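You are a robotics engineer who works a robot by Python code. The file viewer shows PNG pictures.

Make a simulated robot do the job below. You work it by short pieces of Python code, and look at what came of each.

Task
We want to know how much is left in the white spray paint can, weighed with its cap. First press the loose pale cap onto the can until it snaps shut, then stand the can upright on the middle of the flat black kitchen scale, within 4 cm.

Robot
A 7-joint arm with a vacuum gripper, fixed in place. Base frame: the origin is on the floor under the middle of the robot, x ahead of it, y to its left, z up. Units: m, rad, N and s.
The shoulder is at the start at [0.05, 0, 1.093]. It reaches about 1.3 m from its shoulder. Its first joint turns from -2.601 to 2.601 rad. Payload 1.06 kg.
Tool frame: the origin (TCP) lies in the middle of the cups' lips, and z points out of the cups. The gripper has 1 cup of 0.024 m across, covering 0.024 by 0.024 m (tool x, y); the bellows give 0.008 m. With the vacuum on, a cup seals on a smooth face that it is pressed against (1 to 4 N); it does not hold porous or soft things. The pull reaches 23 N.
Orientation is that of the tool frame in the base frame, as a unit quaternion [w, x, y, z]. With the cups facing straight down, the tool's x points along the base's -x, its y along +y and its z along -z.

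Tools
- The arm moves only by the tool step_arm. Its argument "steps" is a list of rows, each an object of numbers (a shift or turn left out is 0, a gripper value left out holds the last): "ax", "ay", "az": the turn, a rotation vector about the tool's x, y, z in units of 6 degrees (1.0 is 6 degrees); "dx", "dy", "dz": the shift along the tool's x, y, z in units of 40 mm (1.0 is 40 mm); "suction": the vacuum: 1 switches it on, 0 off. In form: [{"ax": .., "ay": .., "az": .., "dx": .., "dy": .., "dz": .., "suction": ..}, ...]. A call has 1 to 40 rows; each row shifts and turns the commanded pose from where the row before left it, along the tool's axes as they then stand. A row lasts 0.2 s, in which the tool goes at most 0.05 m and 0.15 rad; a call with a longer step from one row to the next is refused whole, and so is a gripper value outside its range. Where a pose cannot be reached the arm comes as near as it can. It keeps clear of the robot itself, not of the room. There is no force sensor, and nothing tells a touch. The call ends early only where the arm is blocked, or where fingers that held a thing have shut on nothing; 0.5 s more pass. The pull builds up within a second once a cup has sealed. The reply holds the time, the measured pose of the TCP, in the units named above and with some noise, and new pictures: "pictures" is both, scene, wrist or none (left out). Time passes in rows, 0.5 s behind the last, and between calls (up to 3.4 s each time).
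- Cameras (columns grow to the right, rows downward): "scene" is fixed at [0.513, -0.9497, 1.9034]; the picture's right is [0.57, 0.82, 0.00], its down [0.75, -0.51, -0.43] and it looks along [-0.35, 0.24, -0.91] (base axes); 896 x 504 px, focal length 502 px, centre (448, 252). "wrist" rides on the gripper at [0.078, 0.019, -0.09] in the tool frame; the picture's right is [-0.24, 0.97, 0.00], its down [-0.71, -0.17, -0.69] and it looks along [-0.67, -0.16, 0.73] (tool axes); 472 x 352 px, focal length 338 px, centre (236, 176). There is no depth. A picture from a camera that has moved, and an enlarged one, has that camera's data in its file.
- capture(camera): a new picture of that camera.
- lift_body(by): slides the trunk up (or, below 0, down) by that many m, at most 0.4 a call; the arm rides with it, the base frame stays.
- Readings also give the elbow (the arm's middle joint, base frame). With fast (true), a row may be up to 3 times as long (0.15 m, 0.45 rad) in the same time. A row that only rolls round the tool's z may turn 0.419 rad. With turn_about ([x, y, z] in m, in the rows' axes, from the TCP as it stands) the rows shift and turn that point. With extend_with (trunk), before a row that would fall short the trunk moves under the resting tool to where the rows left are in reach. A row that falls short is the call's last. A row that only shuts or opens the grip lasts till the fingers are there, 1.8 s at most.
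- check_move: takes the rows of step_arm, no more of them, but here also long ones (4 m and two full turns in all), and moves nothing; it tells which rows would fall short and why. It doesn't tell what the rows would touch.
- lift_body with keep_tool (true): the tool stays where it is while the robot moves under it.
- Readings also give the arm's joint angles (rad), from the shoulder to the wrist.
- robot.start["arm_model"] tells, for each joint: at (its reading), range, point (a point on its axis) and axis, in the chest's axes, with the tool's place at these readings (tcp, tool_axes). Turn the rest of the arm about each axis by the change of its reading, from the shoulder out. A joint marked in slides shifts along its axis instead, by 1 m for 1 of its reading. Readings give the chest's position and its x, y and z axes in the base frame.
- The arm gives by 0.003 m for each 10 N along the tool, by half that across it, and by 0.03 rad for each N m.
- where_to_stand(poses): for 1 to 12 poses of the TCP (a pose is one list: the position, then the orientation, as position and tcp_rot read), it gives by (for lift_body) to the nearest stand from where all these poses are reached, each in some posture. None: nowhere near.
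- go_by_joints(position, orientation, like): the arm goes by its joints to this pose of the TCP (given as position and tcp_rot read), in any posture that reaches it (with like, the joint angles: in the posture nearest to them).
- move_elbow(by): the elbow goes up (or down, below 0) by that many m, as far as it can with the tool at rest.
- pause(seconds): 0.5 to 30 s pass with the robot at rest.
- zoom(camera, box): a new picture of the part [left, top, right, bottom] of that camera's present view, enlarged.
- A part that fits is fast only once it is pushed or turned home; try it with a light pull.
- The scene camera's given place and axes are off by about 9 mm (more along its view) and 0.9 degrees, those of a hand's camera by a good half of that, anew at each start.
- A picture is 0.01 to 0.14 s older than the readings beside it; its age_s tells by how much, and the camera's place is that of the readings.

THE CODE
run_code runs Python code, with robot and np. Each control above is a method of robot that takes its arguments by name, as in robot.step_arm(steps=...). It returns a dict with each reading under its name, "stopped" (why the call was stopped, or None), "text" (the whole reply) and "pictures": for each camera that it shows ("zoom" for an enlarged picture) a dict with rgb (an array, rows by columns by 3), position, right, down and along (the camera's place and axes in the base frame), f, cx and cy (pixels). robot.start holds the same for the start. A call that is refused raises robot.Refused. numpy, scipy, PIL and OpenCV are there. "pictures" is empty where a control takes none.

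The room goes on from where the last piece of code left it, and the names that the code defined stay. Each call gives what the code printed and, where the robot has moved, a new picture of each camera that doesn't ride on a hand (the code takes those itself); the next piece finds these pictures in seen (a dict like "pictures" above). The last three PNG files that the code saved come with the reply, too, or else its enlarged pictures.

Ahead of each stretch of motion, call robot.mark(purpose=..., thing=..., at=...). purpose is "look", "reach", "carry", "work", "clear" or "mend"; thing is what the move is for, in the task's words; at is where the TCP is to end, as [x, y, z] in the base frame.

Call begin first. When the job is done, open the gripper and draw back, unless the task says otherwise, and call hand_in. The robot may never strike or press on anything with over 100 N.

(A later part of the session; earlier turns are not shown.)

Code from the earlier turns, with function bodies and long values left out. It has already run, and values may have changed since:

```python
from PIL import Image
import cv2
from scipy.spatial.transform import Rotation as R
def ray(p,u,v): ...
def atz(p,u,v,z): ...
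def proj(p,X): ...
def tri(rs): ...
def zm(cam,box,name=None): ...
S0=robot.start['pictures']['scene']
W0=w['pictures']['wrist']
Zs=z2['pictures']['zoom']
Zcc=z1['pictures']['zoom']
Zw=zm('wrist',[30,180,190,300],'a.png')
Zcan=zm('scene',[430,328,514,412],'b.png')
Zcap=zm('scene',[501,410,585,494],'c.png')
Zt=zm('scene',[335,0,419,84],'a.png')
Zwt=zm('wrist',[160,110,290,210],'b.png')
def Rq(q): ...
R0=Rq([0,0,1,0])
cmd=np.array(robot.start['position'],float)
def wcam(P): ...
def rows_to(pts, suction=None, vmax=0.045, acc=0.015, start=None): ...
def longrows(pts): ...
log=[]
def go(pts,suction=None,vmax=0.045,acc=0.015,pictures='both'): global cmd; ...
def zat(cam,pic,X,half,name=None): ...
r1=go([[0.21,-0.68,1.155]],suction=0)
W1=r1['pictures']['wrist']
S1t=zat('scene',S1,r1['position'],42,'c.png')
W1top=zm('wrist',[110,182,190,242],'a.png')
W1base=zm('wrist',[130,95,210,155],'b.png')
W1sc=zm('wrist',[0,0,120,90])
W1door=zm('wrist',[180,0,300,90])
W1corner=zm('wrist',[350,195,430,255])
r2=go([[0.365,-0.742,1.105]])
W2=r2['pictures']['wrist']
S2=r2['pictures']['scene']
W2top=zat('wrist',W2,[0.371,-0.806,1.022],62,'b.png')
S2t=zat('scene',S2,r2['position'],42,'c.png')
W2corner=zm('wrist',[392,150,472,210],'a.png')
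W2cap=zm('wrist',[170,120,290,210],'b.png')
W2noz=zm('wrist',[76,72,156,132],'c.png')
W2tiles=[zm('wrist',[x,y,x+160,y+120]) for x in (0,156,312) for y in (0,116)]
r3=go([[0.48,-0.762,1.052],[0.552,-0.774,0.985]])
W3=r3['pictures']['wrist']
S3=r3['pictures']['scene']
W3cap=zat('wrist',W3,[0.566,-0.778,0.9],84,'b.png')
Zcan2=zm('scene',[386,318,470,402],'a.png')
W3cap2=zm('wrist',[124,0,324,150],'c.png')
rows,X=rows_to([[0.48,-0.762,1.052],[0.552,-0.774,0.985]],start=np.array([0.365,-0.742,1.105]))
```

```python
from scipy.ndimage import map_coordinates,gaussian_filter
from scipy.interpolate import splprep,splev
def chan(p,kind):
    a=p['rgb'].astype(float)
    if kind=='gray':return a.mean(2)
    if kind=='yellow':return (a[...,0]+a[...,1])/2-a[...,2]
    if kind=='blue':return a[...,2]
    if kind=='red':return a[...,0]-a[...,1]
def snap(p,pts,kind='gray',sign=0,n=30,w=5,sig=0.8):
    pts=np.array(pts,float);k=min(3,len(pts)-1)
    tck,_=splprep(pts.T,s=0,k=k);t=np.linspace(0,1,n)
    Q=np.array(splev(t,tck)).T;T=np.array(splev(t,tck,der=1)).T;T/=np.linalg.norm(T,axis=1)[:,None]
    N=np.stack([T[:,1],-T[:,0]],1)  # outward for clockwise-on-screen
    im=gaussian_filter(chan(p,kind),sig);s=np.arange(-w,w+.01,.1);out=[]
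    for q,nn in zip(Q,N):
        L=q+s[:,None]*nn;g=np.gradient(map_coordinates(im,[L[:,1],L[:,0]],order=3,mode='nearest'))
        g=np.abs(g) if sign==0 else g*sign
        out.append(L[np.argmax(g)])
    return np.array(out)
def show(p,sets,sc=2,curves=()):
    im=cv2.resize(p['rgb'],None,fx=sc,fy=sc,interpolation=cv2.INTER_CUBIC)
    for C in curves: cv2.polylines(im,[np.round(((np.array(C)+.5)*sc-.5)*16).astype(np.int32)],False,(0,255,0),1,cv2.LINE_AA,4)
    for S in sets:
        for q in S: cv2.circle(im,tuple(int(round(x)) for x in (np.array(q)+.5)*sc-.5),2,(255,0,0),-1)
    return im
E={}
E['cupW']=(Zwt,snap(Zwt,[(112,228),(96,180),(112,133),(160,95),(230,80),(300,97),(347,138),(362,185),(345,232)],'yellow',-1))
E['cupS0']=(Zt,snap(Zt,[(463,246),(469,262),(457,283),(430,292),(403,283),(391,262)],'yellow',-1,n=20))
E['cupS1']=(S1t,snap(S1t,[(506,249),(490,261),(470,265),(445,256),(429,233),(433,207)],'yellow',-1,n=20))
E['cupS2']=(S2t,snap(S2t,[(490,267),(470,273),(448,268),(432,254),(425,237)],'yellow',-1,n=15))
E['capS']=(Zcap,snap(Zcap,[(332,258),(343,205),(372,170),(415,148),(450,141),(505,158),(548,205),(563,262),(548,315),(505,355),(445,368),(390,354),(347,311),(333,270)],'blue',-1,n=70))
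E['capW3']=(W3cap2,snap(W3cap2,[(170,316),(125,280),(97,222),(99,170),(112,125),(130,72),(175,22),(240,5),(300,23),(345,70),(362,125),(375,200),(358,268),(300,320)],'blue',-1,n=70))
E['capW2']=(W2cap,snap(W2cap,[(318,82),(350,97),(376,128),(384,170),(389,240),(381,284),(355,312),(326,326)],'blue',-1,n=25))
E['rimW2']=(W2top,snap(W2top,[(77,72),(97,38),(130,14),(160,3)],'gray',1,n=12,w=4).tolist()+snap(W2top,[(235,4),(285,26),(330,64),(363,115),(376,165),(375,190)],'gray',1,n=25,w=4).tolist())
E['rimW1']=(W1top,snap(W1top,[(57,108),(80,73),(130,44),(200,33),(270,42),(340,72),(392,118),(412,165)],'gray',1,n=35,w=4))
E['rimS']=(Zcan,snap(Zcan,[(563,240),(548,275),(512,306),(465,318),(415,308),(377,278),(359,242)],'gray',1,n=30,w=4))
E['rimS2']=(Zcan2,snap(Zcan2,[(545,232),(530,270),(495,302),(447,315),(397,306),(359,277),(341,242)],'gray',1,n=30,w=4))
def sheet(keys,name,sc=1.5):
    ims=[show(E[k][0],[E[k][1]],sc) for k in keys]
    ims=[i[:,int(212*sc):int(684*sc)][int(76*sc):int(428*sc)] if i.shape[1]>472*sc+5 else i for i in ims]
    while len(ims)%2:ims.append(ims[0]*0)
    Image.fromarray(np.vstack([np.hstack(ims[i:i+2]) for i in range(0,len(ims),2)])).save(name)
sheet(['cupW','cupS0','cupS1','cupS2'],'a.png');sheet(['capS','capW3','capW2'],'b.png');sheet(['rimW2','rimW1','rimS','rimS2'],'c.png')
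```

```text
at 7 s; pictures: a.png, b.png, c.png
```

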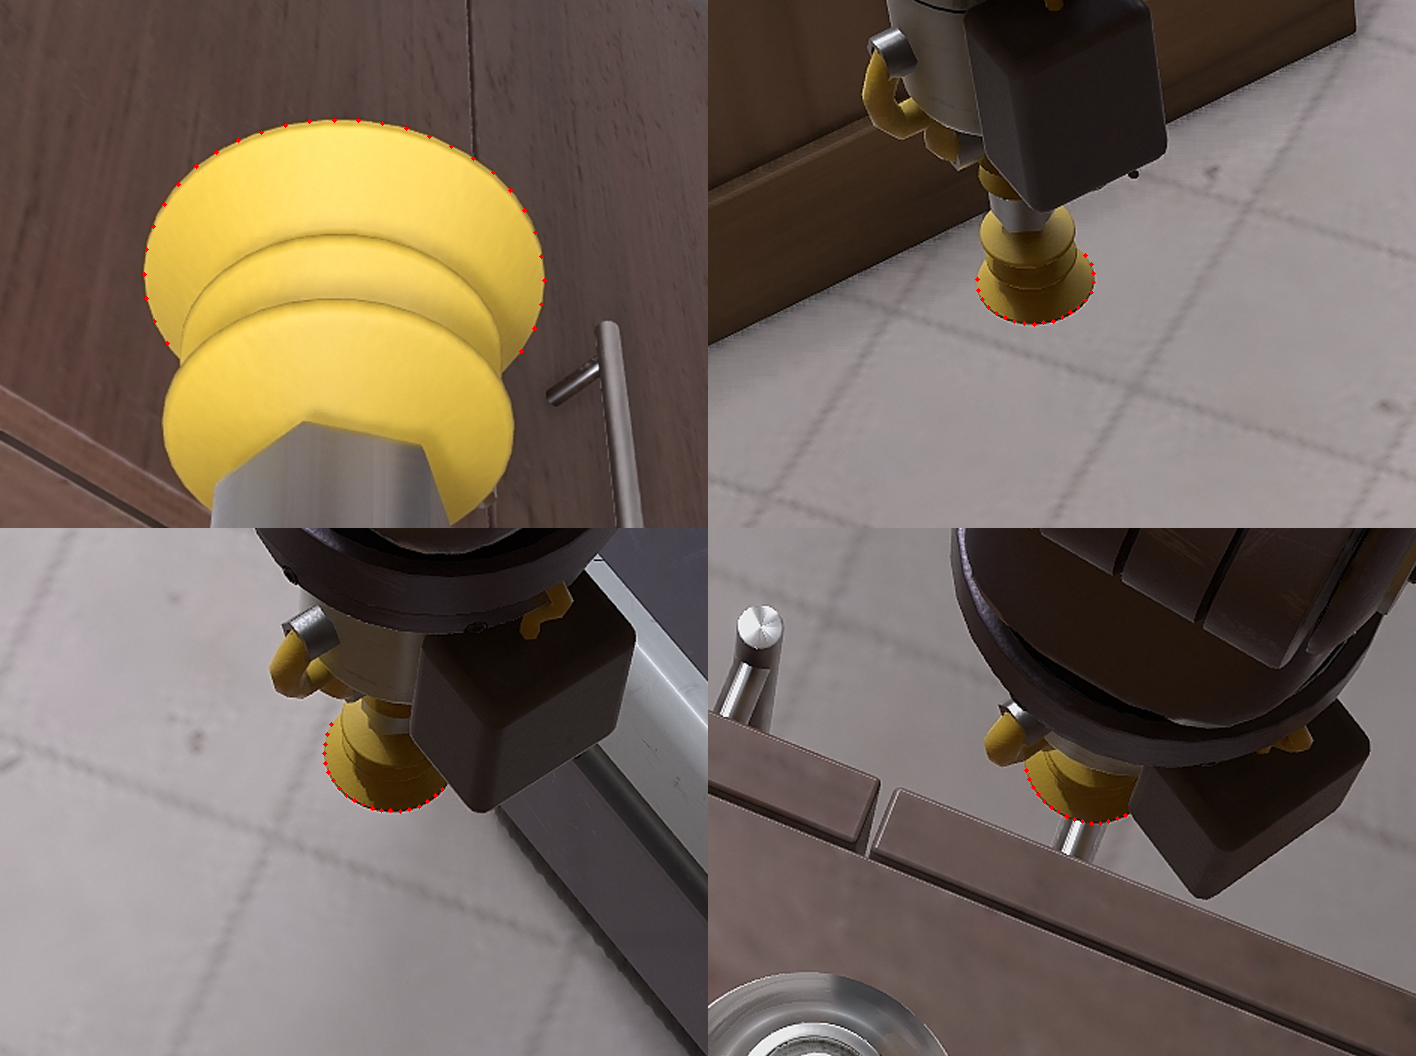

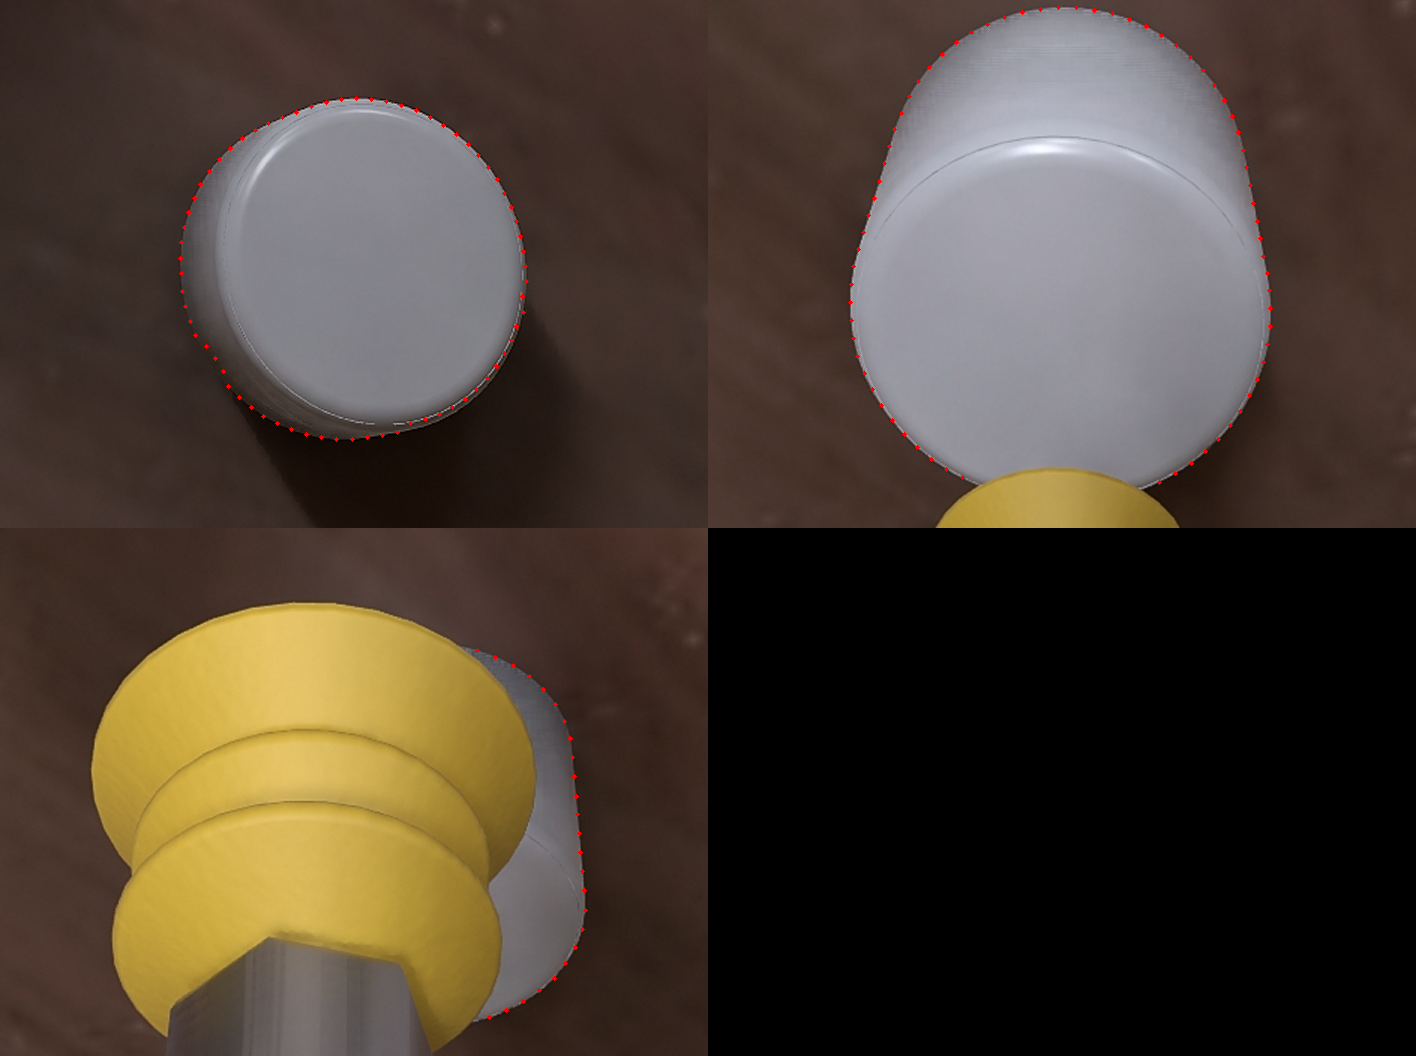

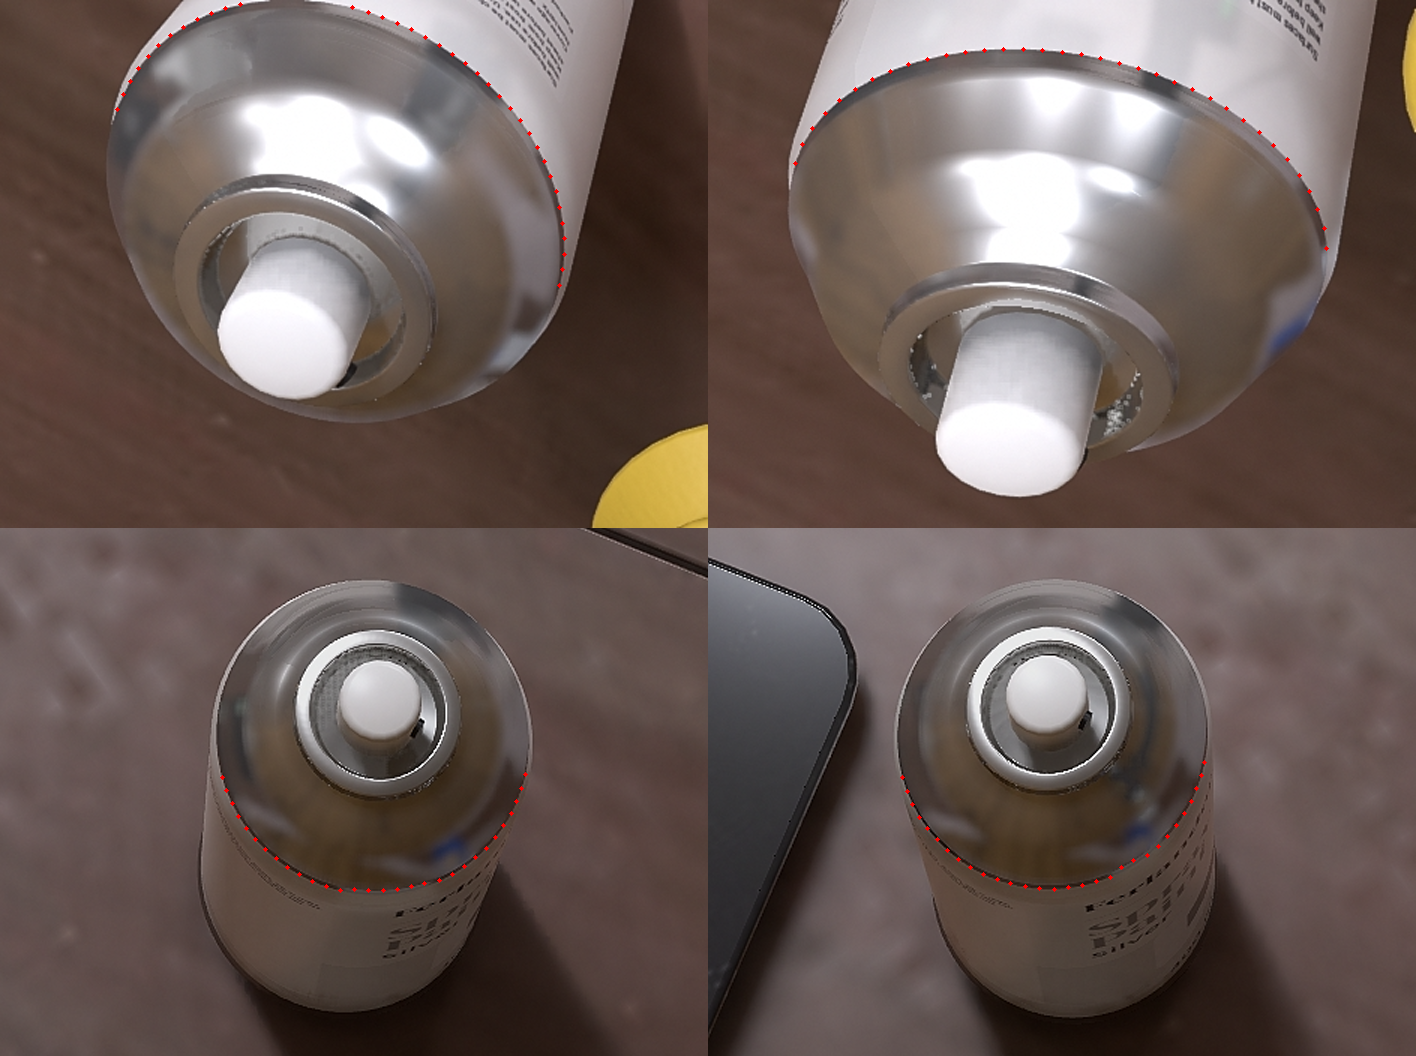

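```python
def ell(cx,cy,a,b,n=13):
    t=np.linspace(0,2*np.pi*0.97,n);return np.stack([cx+a*np.cos(t),cy+b*np.sin(t)],1)
E['ringS']=(Zcan,snap(Zcan,ell(463.5,198.5,45.5,45.5),'gray',1,n=36,w=3))
E['ringS2']=(Zcan2,snap(Zcan2,ell(439,195.5,45.5,44.5),'gray',1,n=36,w=3))
E['ringW2']=(W2noz,np.vstack([snap(W2noz,[(124,232),(104,185),(105,135),(135,93),(200,70),(270,79),(340,118),(376,172)],'gray',0,n=30,w=3),snap(W2noz,[(386,225),(376,265),(345,298),(305,313)],'gray',0,n=10,w=3)]))
E['nozW2']=(W2noz,snap(W2noz,[(322,250),(305,288),(275,318),(230,327),(180,314),(143,279),(129,235),(137,200),(155,167)],'blue',-1,n=30,w=5))
E['nozW1']=(W1top,snap(W1top,[(258,270),(250,305),(234,325),(205,331),(175,323),(156,306),(152,288),(158,262)],'blue',-1,n=30,w=5))
E['baseW1']=(W1base,snap(W1base,[(97,155),(120,118),(165,93),(225,84),(290,97),(340,131),(368,175)],'gray',-1,n=25,w=5))
E['baseS']=(Zcan,snap(Zcan,[(515,368),(485,391),(440,399),(400,389)],'gray',-1,n=15,w=4))
E['baseS2']=(Zcan2,snap(Zcan2,[(535,355),(505,388),(460,402),(420,396)],'gray',-1,n=15,w=4))
E['seamW3']=(W3cap2,None)
sheet(['ringS','ringS2','ringW2','nozW2','nozW1','baseW1'],'a.png',1.2)
del E['seamW3']
Scorner=zm('scene',[640,367,724,451],'b.png')
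Sdisp=zm('scene',[315,295,399,379])
Image.fromarray(np.vstack([np.hstack([W1sc['rgb'],W1door['rgb']]),np.hstack([W1corner['rgb'],Sdisp['rgb'][76:428,212:684]])])).save('c.png')
```

```text
at 7 s; pictures: a.png, b.png, c.png
```

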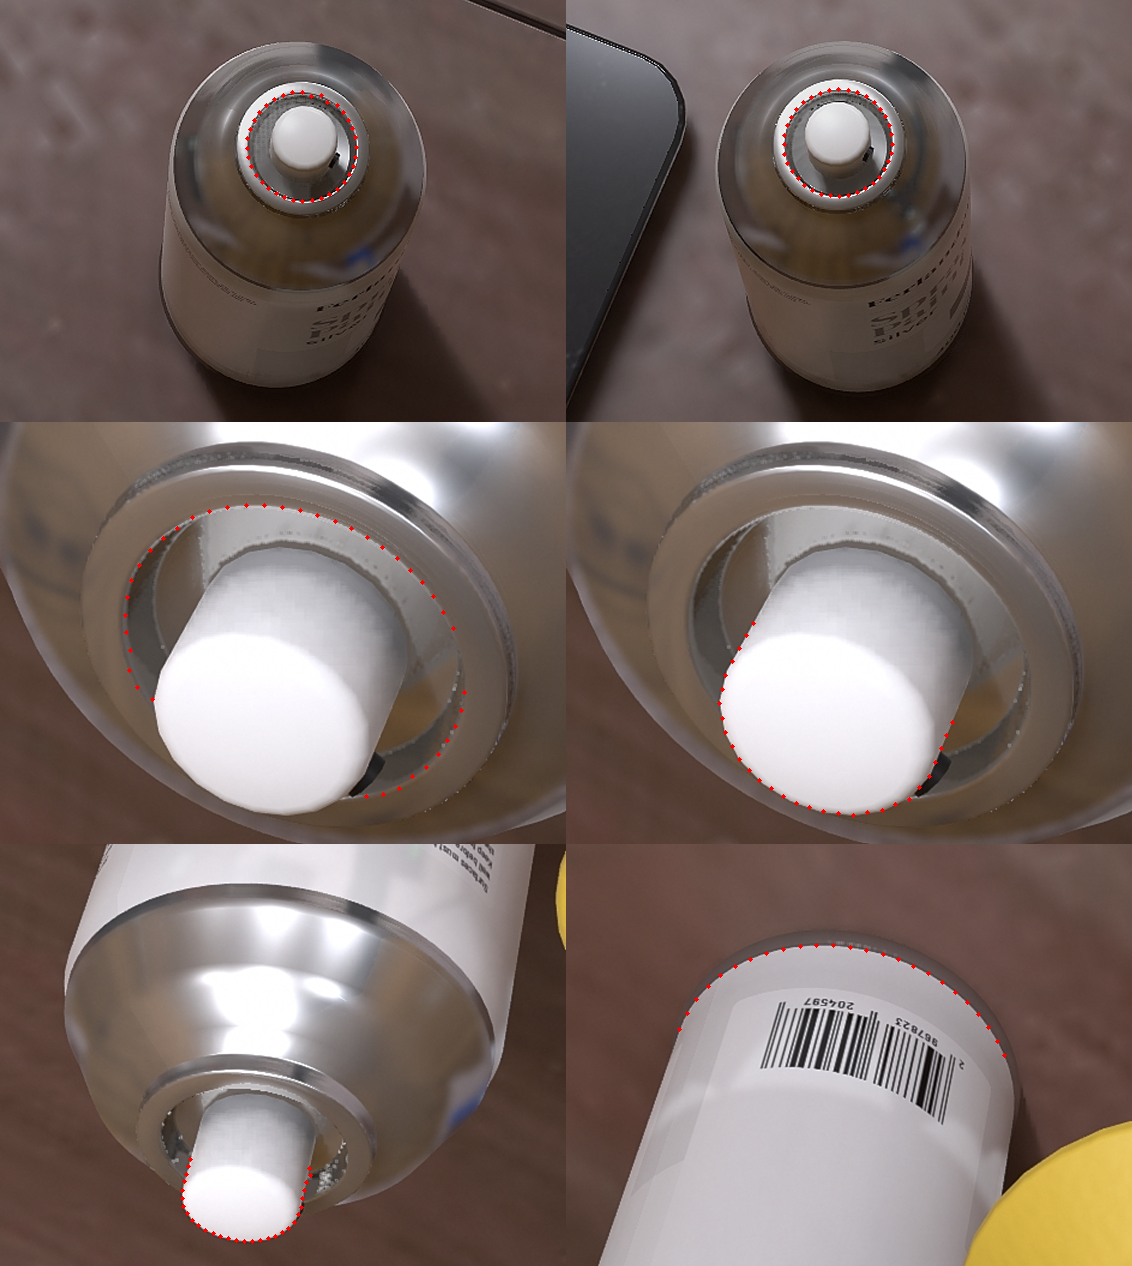

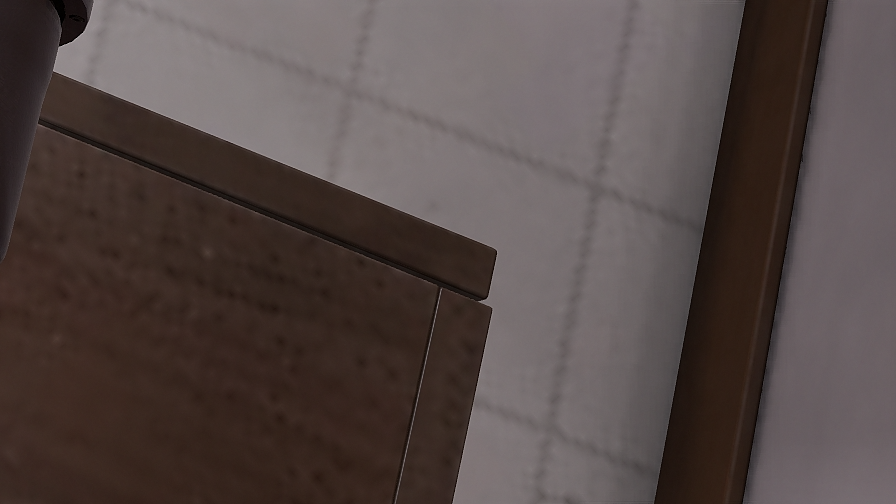

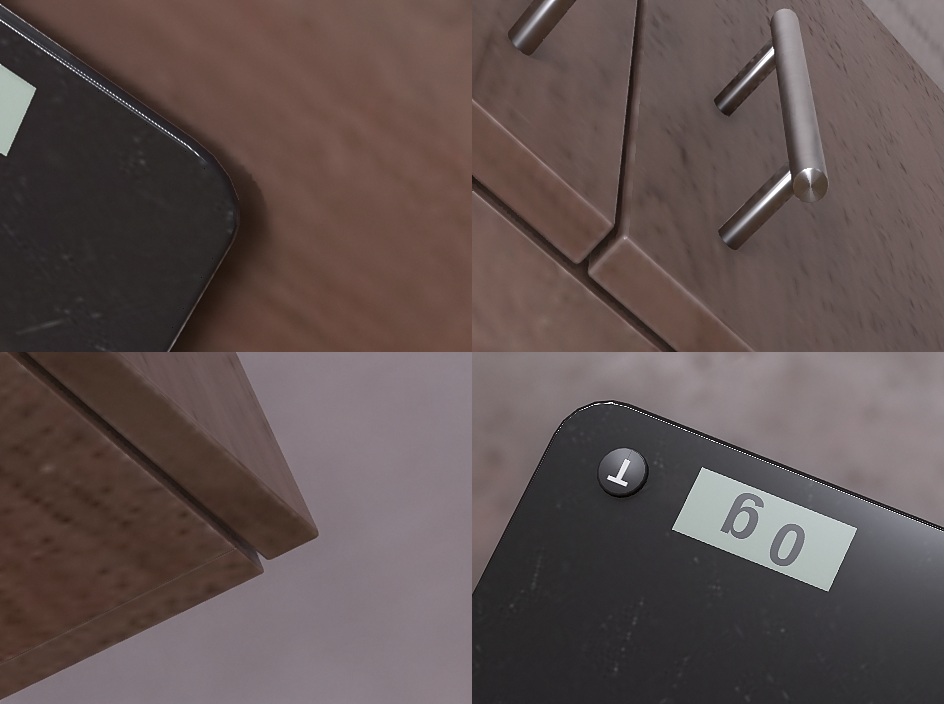

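```python
from scipy.optimize import least_squares
PT={'A':[(Sdisp,442,191),(Zw,258,117)],'B':[(Sdisp,597,252),(Zw,339,155),(W1sc,36,89)],'C':[(Sdisp,569,315),(Zw,320,173),(W1sc,6,156)],'D':[(Sdisp,412,253),(Zw,240,135)],
'logo':[(Zs,347,376),(Zw,168,254)],
'cc':[(Scorner,492,308),(W2corner,416,214),(W1corner,264,220)],'t_joint':[(Scorner,440,288),(W2corner,386,179),(W1corner,235,193)],
't_speck':[(Scorner,207,252),(W2corner,157,54),(W1corner,45,114)],'d1':[(S2t,338,250),(W1door,153,235)],'d2':[(S2t,326,243),(W1door,144,228)],
'h':[(W1door,339,185),(Zcc,438,9)],'t_s2':[(Zcap,542,92),(W3,325.3,105.3),(W2cap,462,73)],'t_s3':[(Zcap,713,353),(W3,315.8,177.8)]}
reads=[robot.start,r1,r2,r3];Wv=[W0,W1,W2,W3]
def view_of(p):
    if np.linalg.norm(p['position']-S0['position'])<1e-6:return -1
    d=[np.linalg.norm(p['position']-q['position']) for q in Wv];assert min(d)<1e-3,d
    return int(np.argmin(d))
def axes(p):
    M=np.stack([p['right'],p['down'],p['along']],1);U,_,V=np.linalg.svd(M);return U@V
def cor(p,P):
    i=view_of(p);M=axes(p);q=dict(p)
    if i<0: pos=p['position']+M@P['sp'];M=M@R.from_rotvec(P['sr']).as_matrix()
    else:
        pos=p['position']+M@P['wp'];M=M@R.from_rotvec(P['wr']).as_matrix()
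        t=np.array(reads[i]['position']);N=R.from_rotvec(P['nr%d'%i]).as_matrix()
        pos=t+P['np%d'%i]+N@(pos-t);M=N@M
    q['position']=pos;q['right'],q['down'],q['along']=M.T;q['cx']=p['cx']-.5;q['cy']=p['cy']-.5
    return q
def rays(q,uv):
    uv=np.array(uv,float);return q['along']+np.outer((uv[:,0]-q['cx'])/q['f'],q['right'])+np.outer((uv[:,1]-q['cy'])/q['f'],q['down'])
def revres(q,uv,c,prof,Rm=None):
    # px distance of outline points from the silhouette of circles prof=[(r,z)] about axis through c
    prof=np.array(prof);uv=np.array(uv,float)
    def g(uv,idx=None):
        d=rays(q,uv);o=q['position']-c
        if Rm is not None:d=d@Rm;o=o@Rm
        t=(prof[None,:,1]-o[2])/d[:,2:3]
        h=np.hypot(o[0]+t*d[:,0:1],o[1]+t*d[:,1:2])-prof[None,:,0]
        return h.min(1)
    f0=g(uv);gx=(g(uv+[.2,0])-f0)/.2;gy=(g(uv+[0,.2])-f0)/.2
    return f0/np.hypot(gx,gy)
def cylprof(r,z0,z1,fil,rb=None):
    rb=r if rb is None else rb
    a=np.linspace(0,np.pi/2,12)[1:]
    return np.vstack([np.stack([np.linspace(rb,r,60),np.linspace(z0,z1-fil,60)],1),np.stack([r-fil+fil*np.cos(a),z1-fil+fil*np.sin(a)],1)])
PAR={'sp':([0,0,0],[.007,.007,.012]),'sr':([0,0,0],.012),'wp':([0,0,0],[.004,.004,.006]),'wr':([0,0,0],.007),
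'cupr':([.012],.0002),'cupz':([0],.0004),'can':([.371,-.81],1),'can2':([.31,-.865],1),'rim':([.031,1.006],1),'ring':([.013,1.028],1),'noz':([.0075,1.042],1),'nozf':([.001],.0005),'base':([.031,.87],1),
'cap':([.566,-.778],1),'capr':([.032],1),'captap':([0],.0005),'capz':([.915],1),'capf':([.003],.001),'tz':([.865],1)}
def addview(i): PAR['np%d'%i]=([0,0,0],.0005);PAR['nr%d'%i]=([0,0,0],.0015)
for i in range(4):addview(i)
for k,o in PT.items():PAR['X'+k]=(tri([ray(*x) for x in o])[0],1)
extra=[]
def resid(P):
    o={}
    def e(k):return cor(E[k][0],P),E[k][1]
    def tcp(i):return np.array(reads[i]['position'])+P['np%d'%i]
    cp=[(P['cupr'][0],P['cupz'][0])]
    o['cupW']=revres(*e('cupW'),tcp(0),cp)
    for i in range(3):o['cupS%d'%i]=revres(*e('cupS%d'%i),tcp(i),cp)
    pr=cylprof(P['capr'][0],P['tz'][0],P['capz'][0],P['capf'][0],P['capr'][0]+P['captap'][0])
    for k in('capS','capW3','capW2'):o[k]=revres(*e(k),np.r_[P['cap'],0],pr)
    for k in('rimW2','rimW1','rimS','rimS2','ringS','ringS2','ringW2','baseW1','baseS','baseS2'):
        nm=k.rstrip('WS12');o[k]=revres(*e(k),np.r_[P['can2' if k.endswith('S2') else 'can'],0],[P[nm]])
    for k in('nozW2','nozW1'):o[k]=revres(*e(k),np.r_[P['can'],0],cylprof(P['noz'][0],P['noz'][1]-.015,P['noz'][1],P['nozf'][0]))
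    for k in o:o[k]=o[k]/1.5
    for k,ob in PT.items():
        o['p'+k]=np.concatenate([proj(cor(p,P),P['X'+k])-[u,v] for p,u,v in ob])/1.0
        if k.startswith('t_'):o['z'+k]=(P['X'+k][2:]-P['tz'])/.0003
    for f in extra:f(P,o)
    return o
Psol={}
def solve(verbose=True):
    global Psol,Psd
    keys=list(PAR);sz=[len(PAR[k][0]) for k in keys];ix=np.r_[0,np.cumsum(sz)]
    m=np.concatenate([np.array(PAR[k][0],float) for k in keys]);sd=np.concatenate([np.ones(n)*PAR[k][1] for k,n in zip(keys,sz)])
    x0=np.concatenate([Psol.get(k,np.array(PAR[k][0],float)) for k in keys])
    un=lambda x:{k:x[ix[i]:ix[i+1]] for i,k in enumerate(keys)}
    def F(x):
        r=np.concatenate(list(resid(un(x)).values()));r=np.sign(r)*np.sqrt(2*(np.sqrt(1+r*r)-1))
        return np.r_[r,(x-m)/sd]
    s=least_squares(F,x0,x_scale=.001,max_nfev=60)
    Psol=un(s.x);Psd=un(np.sqrt(np.diag(np.linalg.inv(s.jac.T@s.jac))))
    if verbose:
        for k in keys:print(k,Psol[k].round(4),'+-',Psd[k].round(4))
        print({k:round(float(np.sqrt(np.mean(v**2))),2) for k,v in resid(Psol).items()})
import time;t0=time.time();solve();print(time.time()-t0)
```

```text
sp [-0.0084 -0.0011 -0.0026] +- [0.001  0.0011 0.001 ]
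sr [-0.0091  0.0022  0.0028] +- [0.0011 0.0011 0.0009]
wp [0.0032 0.0013 0.0089] +- [0.0001 0.0003 0.0004]
wr [ 0.0009  0.0017 -0.0008] +- [0.0015 0.0012 0.0014]
cupr [0.0126] +- [0.]
cupz [-0.] +- [0.0004]
can [ 0.3765 -0.8081] +- [0.0003 0.0003]
can2 [ 0.3131 -0.867 ] +- [0.0004 0.0003]
rim [0.031  1.0058] +- [0.0001 0.0006]
ring [0.0131 1.0276] +- [0.     0.0006]
noz [0.008  1.0386] +- [0.     0.0006]
nozf [0.0017] +- [0.0004]
base [0.032  0.8659] +- [0.0002 0.0009]
cap [ 0.5686 -0.7797] +- [0.0005 0.0004]
capr [0.0317] +- [0.0001]
captap [0.0007] +- [0.0001]
capz [0.9119] +- [0.0011]
capf [0.0035] +- [0.0009]
tz [0.8618] +- [0.001]
np0 [ 0.0001 -0.0003  0.0001] +- [0.0005 0.0005 0.0004]
nr0 [-0.001  -0.0006 -0.0006] +- [0.0013 0.0013 0.0012]
np1 [0.0002 0.001  0.0004] +- [0.0003 0.0003 0.0004]
nr1 [-0.002  -0.0037 -0.0002] +- [0.0011 0.0011 0.001 ]
np2 [-0.0002 -0.0008 -0.0001] +- [0.0003 0.0003 0.0003]
nr2 [0.0031 0.0036 0.0001] +- [0.0011 0.0011 0.001 ]
np3 [-0.0001  0.0001 -0.0004] +- [0.0004 0.0004 0.0004]
nr3 [-0.0001  0.0007  0.0007] +- [0.0014 0.0015 0.0015]
XA [ 0.1541 -0.9459  0.8798] +- [0.0006 0.0005 0.0012]
XB [ 0.2037 -0.9128  0.8801] +- [0.0005 0.0005 0.001 ]
XC [ 0.217  -0.9324  0.8804] +- [0.0005 0.0005 0.001 ]
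XD [ 0.1676 -0.9657  0.8802] +- [0.0006 0.0006 0.0012]
Xlogo [ 0.2841 -1.0852  0.8803] +- [0.0008 0.0008 0.0015]
Xcc [ 0.6874 -0.4955  0.8618] +- [0.0008 0.0007 0.0011]
Xt_joint [ 0.673  -0.5048  0.8617] +- [0.0008 0.0007 0.001 ]
Xt_speck [ 0.6206 -0.5607  0.8619] +- [0.0007 0.0006 0.001 ]
Xd1 [ 0.3017 -0.7187  0.8579] +- [0.0004 0.0004 0.0011]
Xd2 [ 0.2979 -0.7206  0.86  ] +- [0.0004 0.0005 0.0011]
Xh [ 0.3174 -0.6623  0.816 ] +- [0.0006 0.0005 0.0016]
Xt_s2 [ 0.5496 -0.7178  0.8618] +- [0.0006 0.0005 0.001 ]
Xt_s3 [ 0.6414 -0.7243  0.8619] +- [0.0007 0.0006 0.001 ]
{'cupW': 0.48, 'cupS0': 0.24, 'cupS1': 0.71, 'cupS2': 0.96, 'capS': 0.74, 'capW3': 0.22, 'capW2': 0.18, 'rimW2': 0.49, 'rimW1': 0.37, 'rimS': 0.76, 'rimS2': 0.47, 'ringS': 0.58, 'ringS2': 0.52, 'ringW2': 1.19, 'baseW1': 0.15, 'baseS': 0.12, 'baseS2': 0.14, 'nozW2': 0.47, 'nozW1': 0.46, 'pA': 0.02, 'pB': 0.66, 'pC': 0.56, 'pD': 0.2, 'plogo': 0.22, 'pcc': 1.68, 'pt_joint': 1.47, 'zt_joint': 0.32, 'pt_speck': 0.39, 'zt_speck': 0.07, 'pd1': 0.0, 'pd2': 1.05, 'ph': 0.32, 'pt_s2': 42.78, 'zt_s2': 0.27, 'pt_s3': 23.47, 'zt_s3': 0.24}
6.934582710266113
at 7 s; pictures: none, as the robot has not moved
```

```python
for k in ('t_s2','t_s3'):
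    X=atz(cor(Zcap,Psol),*PT[k][0][1:],Psol['tz'][0]);print(k,X,proj(cor(W3,Psol),X),proj(cor(W3cap,Psol),X),proj(cor(W2cap,Psol),X))
    del PT[k];del PAR['X'+k]
for k in ('cupS0','cupS1','cupS2'):
    old=E[k][1];new=snap(E[k][0],old[::3],'blue',1,n=20,w=3);E[k]=(E[k][0],new)
E['cupW']=(Zwt,snap(Zwt,E['cupW'][1][::3],'gray',-1,n=40,w=3))
pts=E['capS'][1];E['capS']=(Zcap,pts[~((pts[:,0]>480)&(pts[:,1]>268))])
PAR['cupr']=([.012],.0005)
solve(False);solve()
```

```text
t_s2 [ 0.54956846 -0.71791438  0.86184188] [321.45538233   0.66841281] [422.5763988   -4.97191645] [462.23619991  74.40319893]
t_s3 [ 0.64136708 -0.72406553  0.86184188] [320.95623359 130.93678473] [421.53068291 267.94012994] [479.43570385 279.86862078]
sp [-0.0084 -0.002  -0.0028] +- [0.001  0.0011 0.001 ]
sr [-0.0099  0.0021  0.0029] +- [0.0011 0.0011 0.0009]
wp [0.0033 0.0013 0.0085] +- [0.0001 0.0003 0.0004]
wr [ 0.0006  0.0015 -0.0007] +- [0.0015 0.0012 0.0014]
cupr [0.0126] +- [0.]
cupz [-0.] +- [0.0004]
can [ 0.3764 -0.8081] +- [0.0003 0.0003]
can2 [ 0.3129 -0.867 ] +- [0.0004 0.0003]
rim [0.031  1.0059] +- [0.0001 0.0006]
ring [0.0131 1.0277] +- [0.     0.0006]
noz [0.008  1.0387] +- [0.     0.0006]
nozf [0.0017] +- [0.0004]
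base [0.0321 0.866 ] +- [0.0002 0.0009]
cap [ 0.5688 -0.7798] +- [0.0005 0.0004]
capr [0.0319] +- [0.0001]
captap [0.0005] +- [0.0001]
capz [0.9117] +- [0.0011]
capf [0.0036] +- [0.0009]
tz [0.8616] +- [0.001]
np0 [ 0.0001 -0.0003  0.    ] +- [0.0005 0.0005 0.0004]
nr0 [-0.0007 -0.0004 -0.0007] +- [0.0013 0.0013 0.0012]
np1 [0.0001 0.001  0.0004] +- [0.0003 0.0003 0.0004]
nr1 [-0.002  -0.0034  0.0002] +- [0.0011 0.0011 0.001 ]
np2 [-0.0002 -0.0007 -0.0003] +- [0.0003 0.0003 0.0003]
nr2 [0.0027 0.0037 0.0005] +- [0.0011 0.0011 0.001 ]
np3 [ 0.      0.0001 -0.0001] +- [0.0004 0.0004 0.0004]
nr3 [-0.0001  0.0001  0.    ] +- [0.0014 0.0015 0.0015]
XA [ 0.1539 -0.946   0.8799] +- [0.0006 0.0006 0.0012]
XB [ 0.2035 -0.9129  0.8801] +- [0.0005 0.0005 0.001 ]
XC [ 0.2168 -0.9325  0.8805] +- [0.0005 0.0005 0.001 ]
XD [ 0.1674 -0.9658  0.8803] +- [0.0006 0.0006 0.0012]
Xlogo [ 0.2839 -1.0853  0.8804] +- [0.0008 0.0008 0.0015]
Xcc [ 0.6874 -0.4953  0.8617] +- [0.0008 0.0007 0.0011]
Xt_joint [ 0.6731 -0.5045  0.8616] +- [0.0008 0.0007 0.001 ]
Xt_speck [ 0.6207 -0.5605  0.8617] +- [0.0007 0.0006 0.001 ]
Xd1 [ 0.3015 -0.7186  0.8576] +- [0.0004 0.0004 0.0011]
Xd2 [ 0.2978 -0.7206  0.8598] +- [0.0004 0.0004 0.0011]
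Xh [ 0.3173 -0.6622  0.8156] +- [0.0006 0.0005 0.0016]
{'cupW': 0.36, 'cupS0': 0.14, 'cupS1': 0.78, 'cupS2': 0.69, 'capS': 0.61, 'capW3': 0.16, 'capW2': 0.15, 'rimW2': 0.51, 'rimW1': 0.39, 'rimS': 0.77, 'rimS2': 0.46, 'ringS': 0.58, 'ringS2': 0.51, 'ringW2': 1.19, 'baseW1': 0.1, 'baseS': 0.09, 'baseS2': 0.14, 'nozW2': 0.47, 'nozW1': 0.47, 'pA': 0.05, 'pB': 0.66, 'pC': 0.71, 'pD': 0.18, 'plogo': 0.25, 'pcc': 1.85, 'pt_joint': 1.59, 'zt_joint': 0.26, 'pt_speck': 0.54, 'zt_speck': 0.15, 'pd1': 0.01, 'pd2': 1.03, 'ph': 0.34}
at 7 s; pictures: none, as the robot has not moved
```

```python
def run_pts(X,suc,pictures='both'):
    global cmd
    P=np.vstack([cmd,X]);rows=[]
    for d,s in zip(np.diff(P,axis=0),suc):
        e=R0.T@d/0.04;rows.append(dict(dx=float(e[0]),dy=float(e[1]),dz=float(e[2]),suction=s))
    r=robot.step_arm(steps=rows,pictures=pictures);cmd=P[-1].copy();log.append((cmd.copy(),r))
    print(r['text']);print('stopped',r['stopped'],'cmd',cmd,'err',np.array(r['position'])-cmd);return r
robot.mark(purpose='reach',thing='loose pale cap',at=[0.5688,-0.7798,0.9075])
g=[0.5684,-0.7801]
r4=run_pts([[0.557,-0.776,0.974],[0.564,-0.7786,0.954],[0.568,-0.780,0.934],g+[0.920],g+[0.912],g+[0.907],g+[0.907],g+[0.907]],[0,0,0,0,1,1,1,1])
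W4=r4['pictures']['wrist']
Image.fromarray(W4['rgb']).resize((944,704),Image.LANCZOS).save('a.png')
Zcan3=zm('scene',[386,318,470,402],'b.png')
```

```text
time_s: 8.3
position: [0.5679, -0.7805, 0.9109]
tcp_rot: [0.0, 0.0, 1.0, 0.0]
joint angles: [0.984, 1.581, 0.234, 0.223, 0.0, -1.581, -0.984]
elbow: [0.5154, -0.6972, 1.1016]
joints allow a turn about the tool's z of: [3.84, -1.92]
trunk travel left (down, up): [-0.588, 0.122]
chest position: [-0.0004, 0.0007, 1.0939]
chest axes: [[1.0, 0.0, 0.0004], [0.0, 1.0, -0.0005], [-0.0004, 0.0005, 1.0]]
stopped None cmd [ 0.5684 -0.7801  0.907 ] err [-0.0005 -0.0004  0.0039]
at 8 s; pictures: scene, a.png, b.png
```

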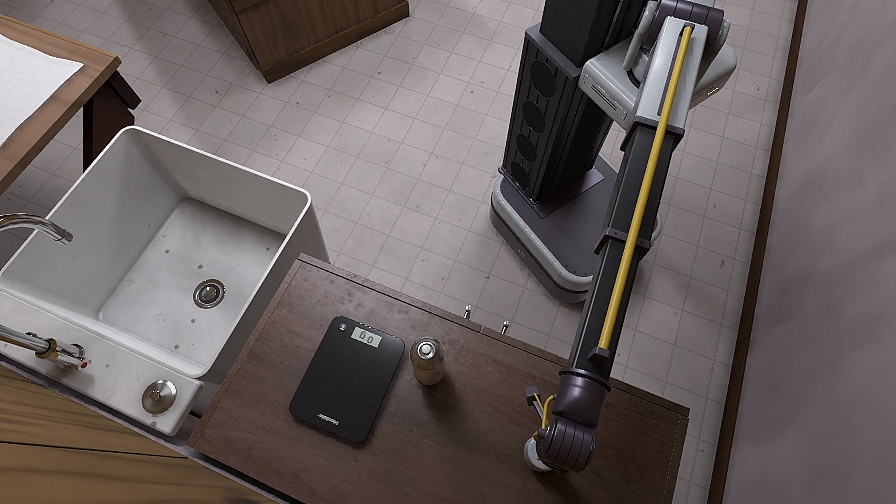

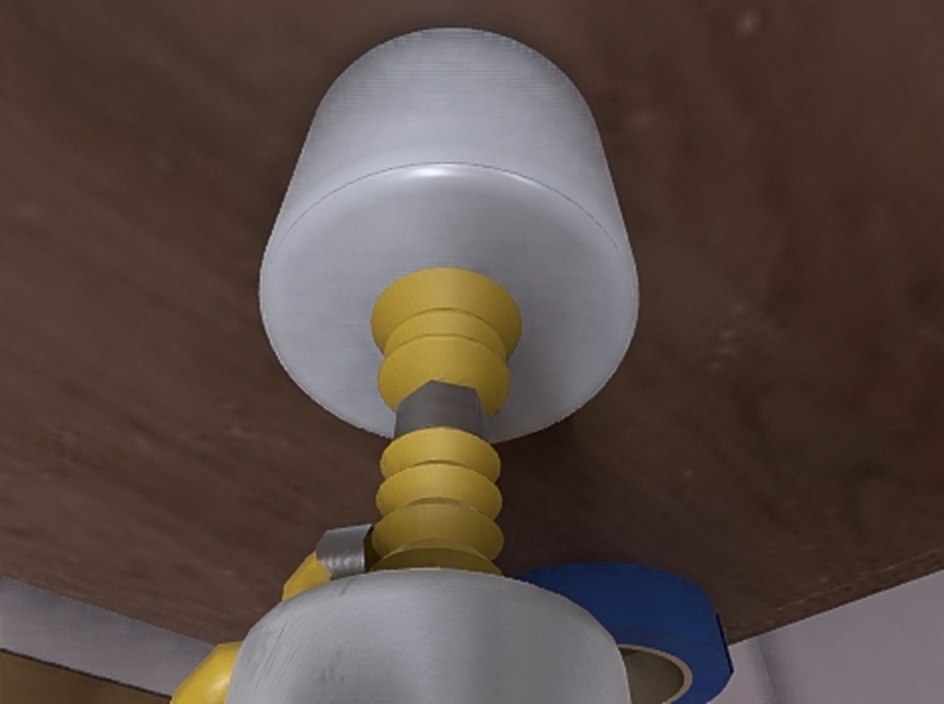

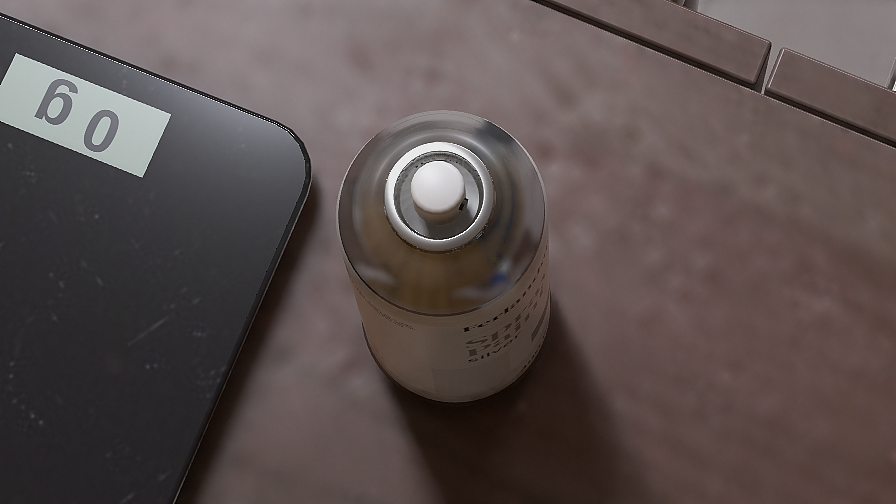

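```python
W4cap=zm('wrist',[70,0,380,231])
robot.mark(purpose='carry',thing='loose pale cap',at=[0.313,-0.867,1.06])
r5=go([[0.566,-0.781,0.955]],suction=1)
W5=r5['pictures']['wrist']
def capmask(p):
    a=p['rgb'].astype(int);return (a[...,2]>=a[...,0]-3)&(a[...,2]>70)
m4,m5=capmask(W4)[:225,110:340],capmask(W5)[:225,110:340];iou=(m4&m5).sum()/(m4|m5).sum();print('iou',iou)
if iou>0.9:
    r6=go([[0.52,-0.796,1.045],[0.42,-0.83,1.108],[0.3127,-0.8672,1.108]],suction=1)
    W6=r6['pictures']['wrist'];S6=r6['pictures']['scene']
    Image.fromarray(W6['rgb']).resize((944,704),Image.LANCZOS).save('a.png')
    S6z=zm('scene',[386,310,470,394],'b.png')
else:
    Image.fromarray(W5['rgb']).save('a.png')
```

```text
time_s: 9.3
position: [0.5667, -0.7819, 0.9564]
tcp_rot: [-0.001, 0.0, 1.0, 0.001]
joint angles: [0.988, 1.63, 0.236, 0.223, 0.0, -1.632, -0.986]
elbow: [0.5127, -0.7015, 1.1446]
joints allow a turn about the tool's z of: [3.84, -1.92]
trunk travel left (down, up): [-0.588, 0.122]
chest position: [-0.0001, 0.0002, 1.0938]
chest axes: [[1.0, 0.0, 0.0001], [0.0, 1.0, 0.0], [-0.0001, 0.0, 1.0]]
stopped None cmd [ 0.566 -0.781  0.955] err [ 0.0007 -0.0009  0.0014]
iou 0.9846704346765339
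time_s: 11.8
position: [0.3125, -0.8675, 1.1084]
tcp_rot: [0.0, 0.0, 1.0, 0.001]
joint angles: [1.278, 1.796, 0.23, 0.22, 0.0, -1.798, -1.276]
elbow: [0.2848, -0.7765, 1.2777]
joints allow a turn about the tool's z of: [4.189, -1.745]
trunk travel left (down, up): [-0.588, 0.122]
chest position: [-0.0, 0.0002, 1.0938]
chest axes: [[1.0, 0.0, 0.0], [0.0, 1.0, 0.0], [0.0, 0.0, 1.0]]
stopped None cmd [ 0.3127 -0.8672  1.108 ] err [-0.0002 -0.0003  0.0004]
at 12 s; pictures: scene, a.png, b.png
```

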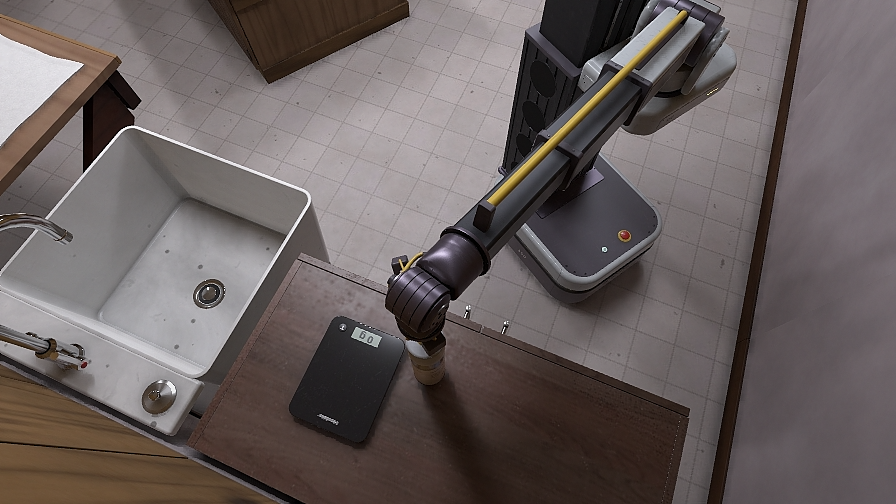

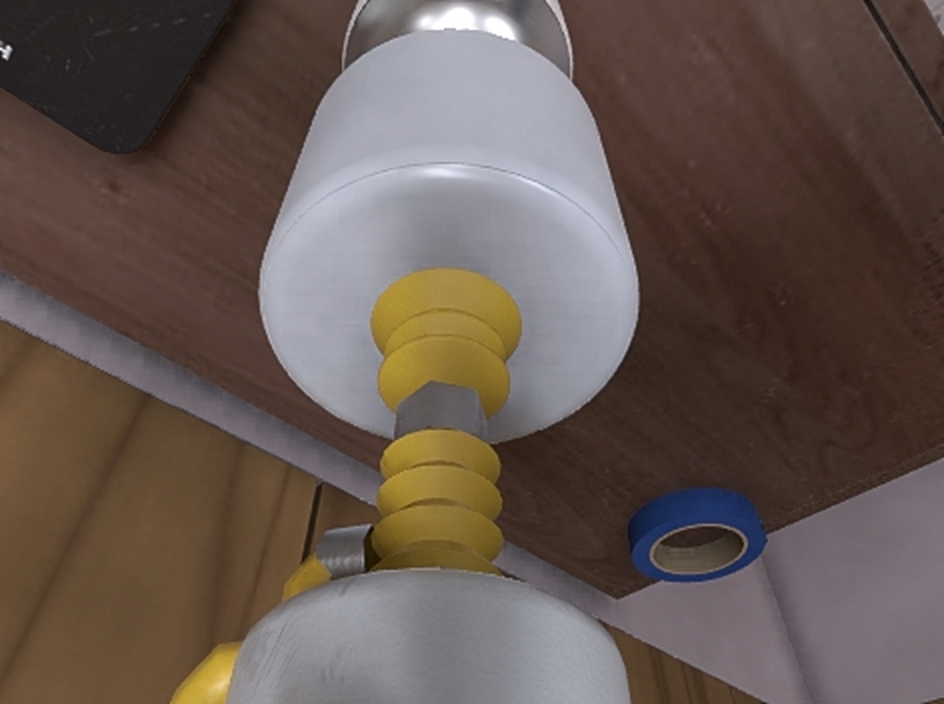

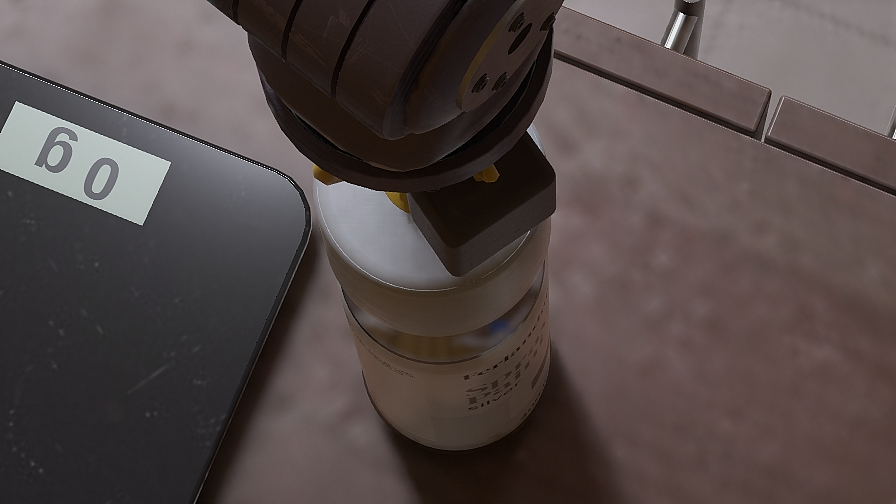

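```python
W6cap=zm('wrist',[70,0,380,231]);W6rim=zm('wrist',[155,0,300,108])
reads+= [r4,r6];Wv+=[W4,W6];addview(4);addview(5)
for k in ('np4','nr4','np5','nr5'):Psol[k]=np.zeros(3)
def circ(c,r,z,a0=0,a1=360,n=90):
    t=np.radians(np.linspace(a0,a1,n));return np.stack([c[0]+r*np.cos(t),c[1]+r*np.sin(t),np.full(n,z)],1)
t6=np.array(r6['position'])
for p,nm in ((W6cap,'a.png'),(W6rim,'b.png'),(S6z,'c.png')):
    q=cor(p,Psol)
    Image.fromarray(show(p,[],2 if p is not S6z else 1.5,[proj(q,circ(Psol['can2'],*Psol['rim'])),proj(q,circ(t6,.0324,t6[2]-.0495)),proj(q,circ(t6,.0319,t6[2]-.003))])).save(nm)
```

```text
at 12 s; pictures: a.png, b.png, c.png
```

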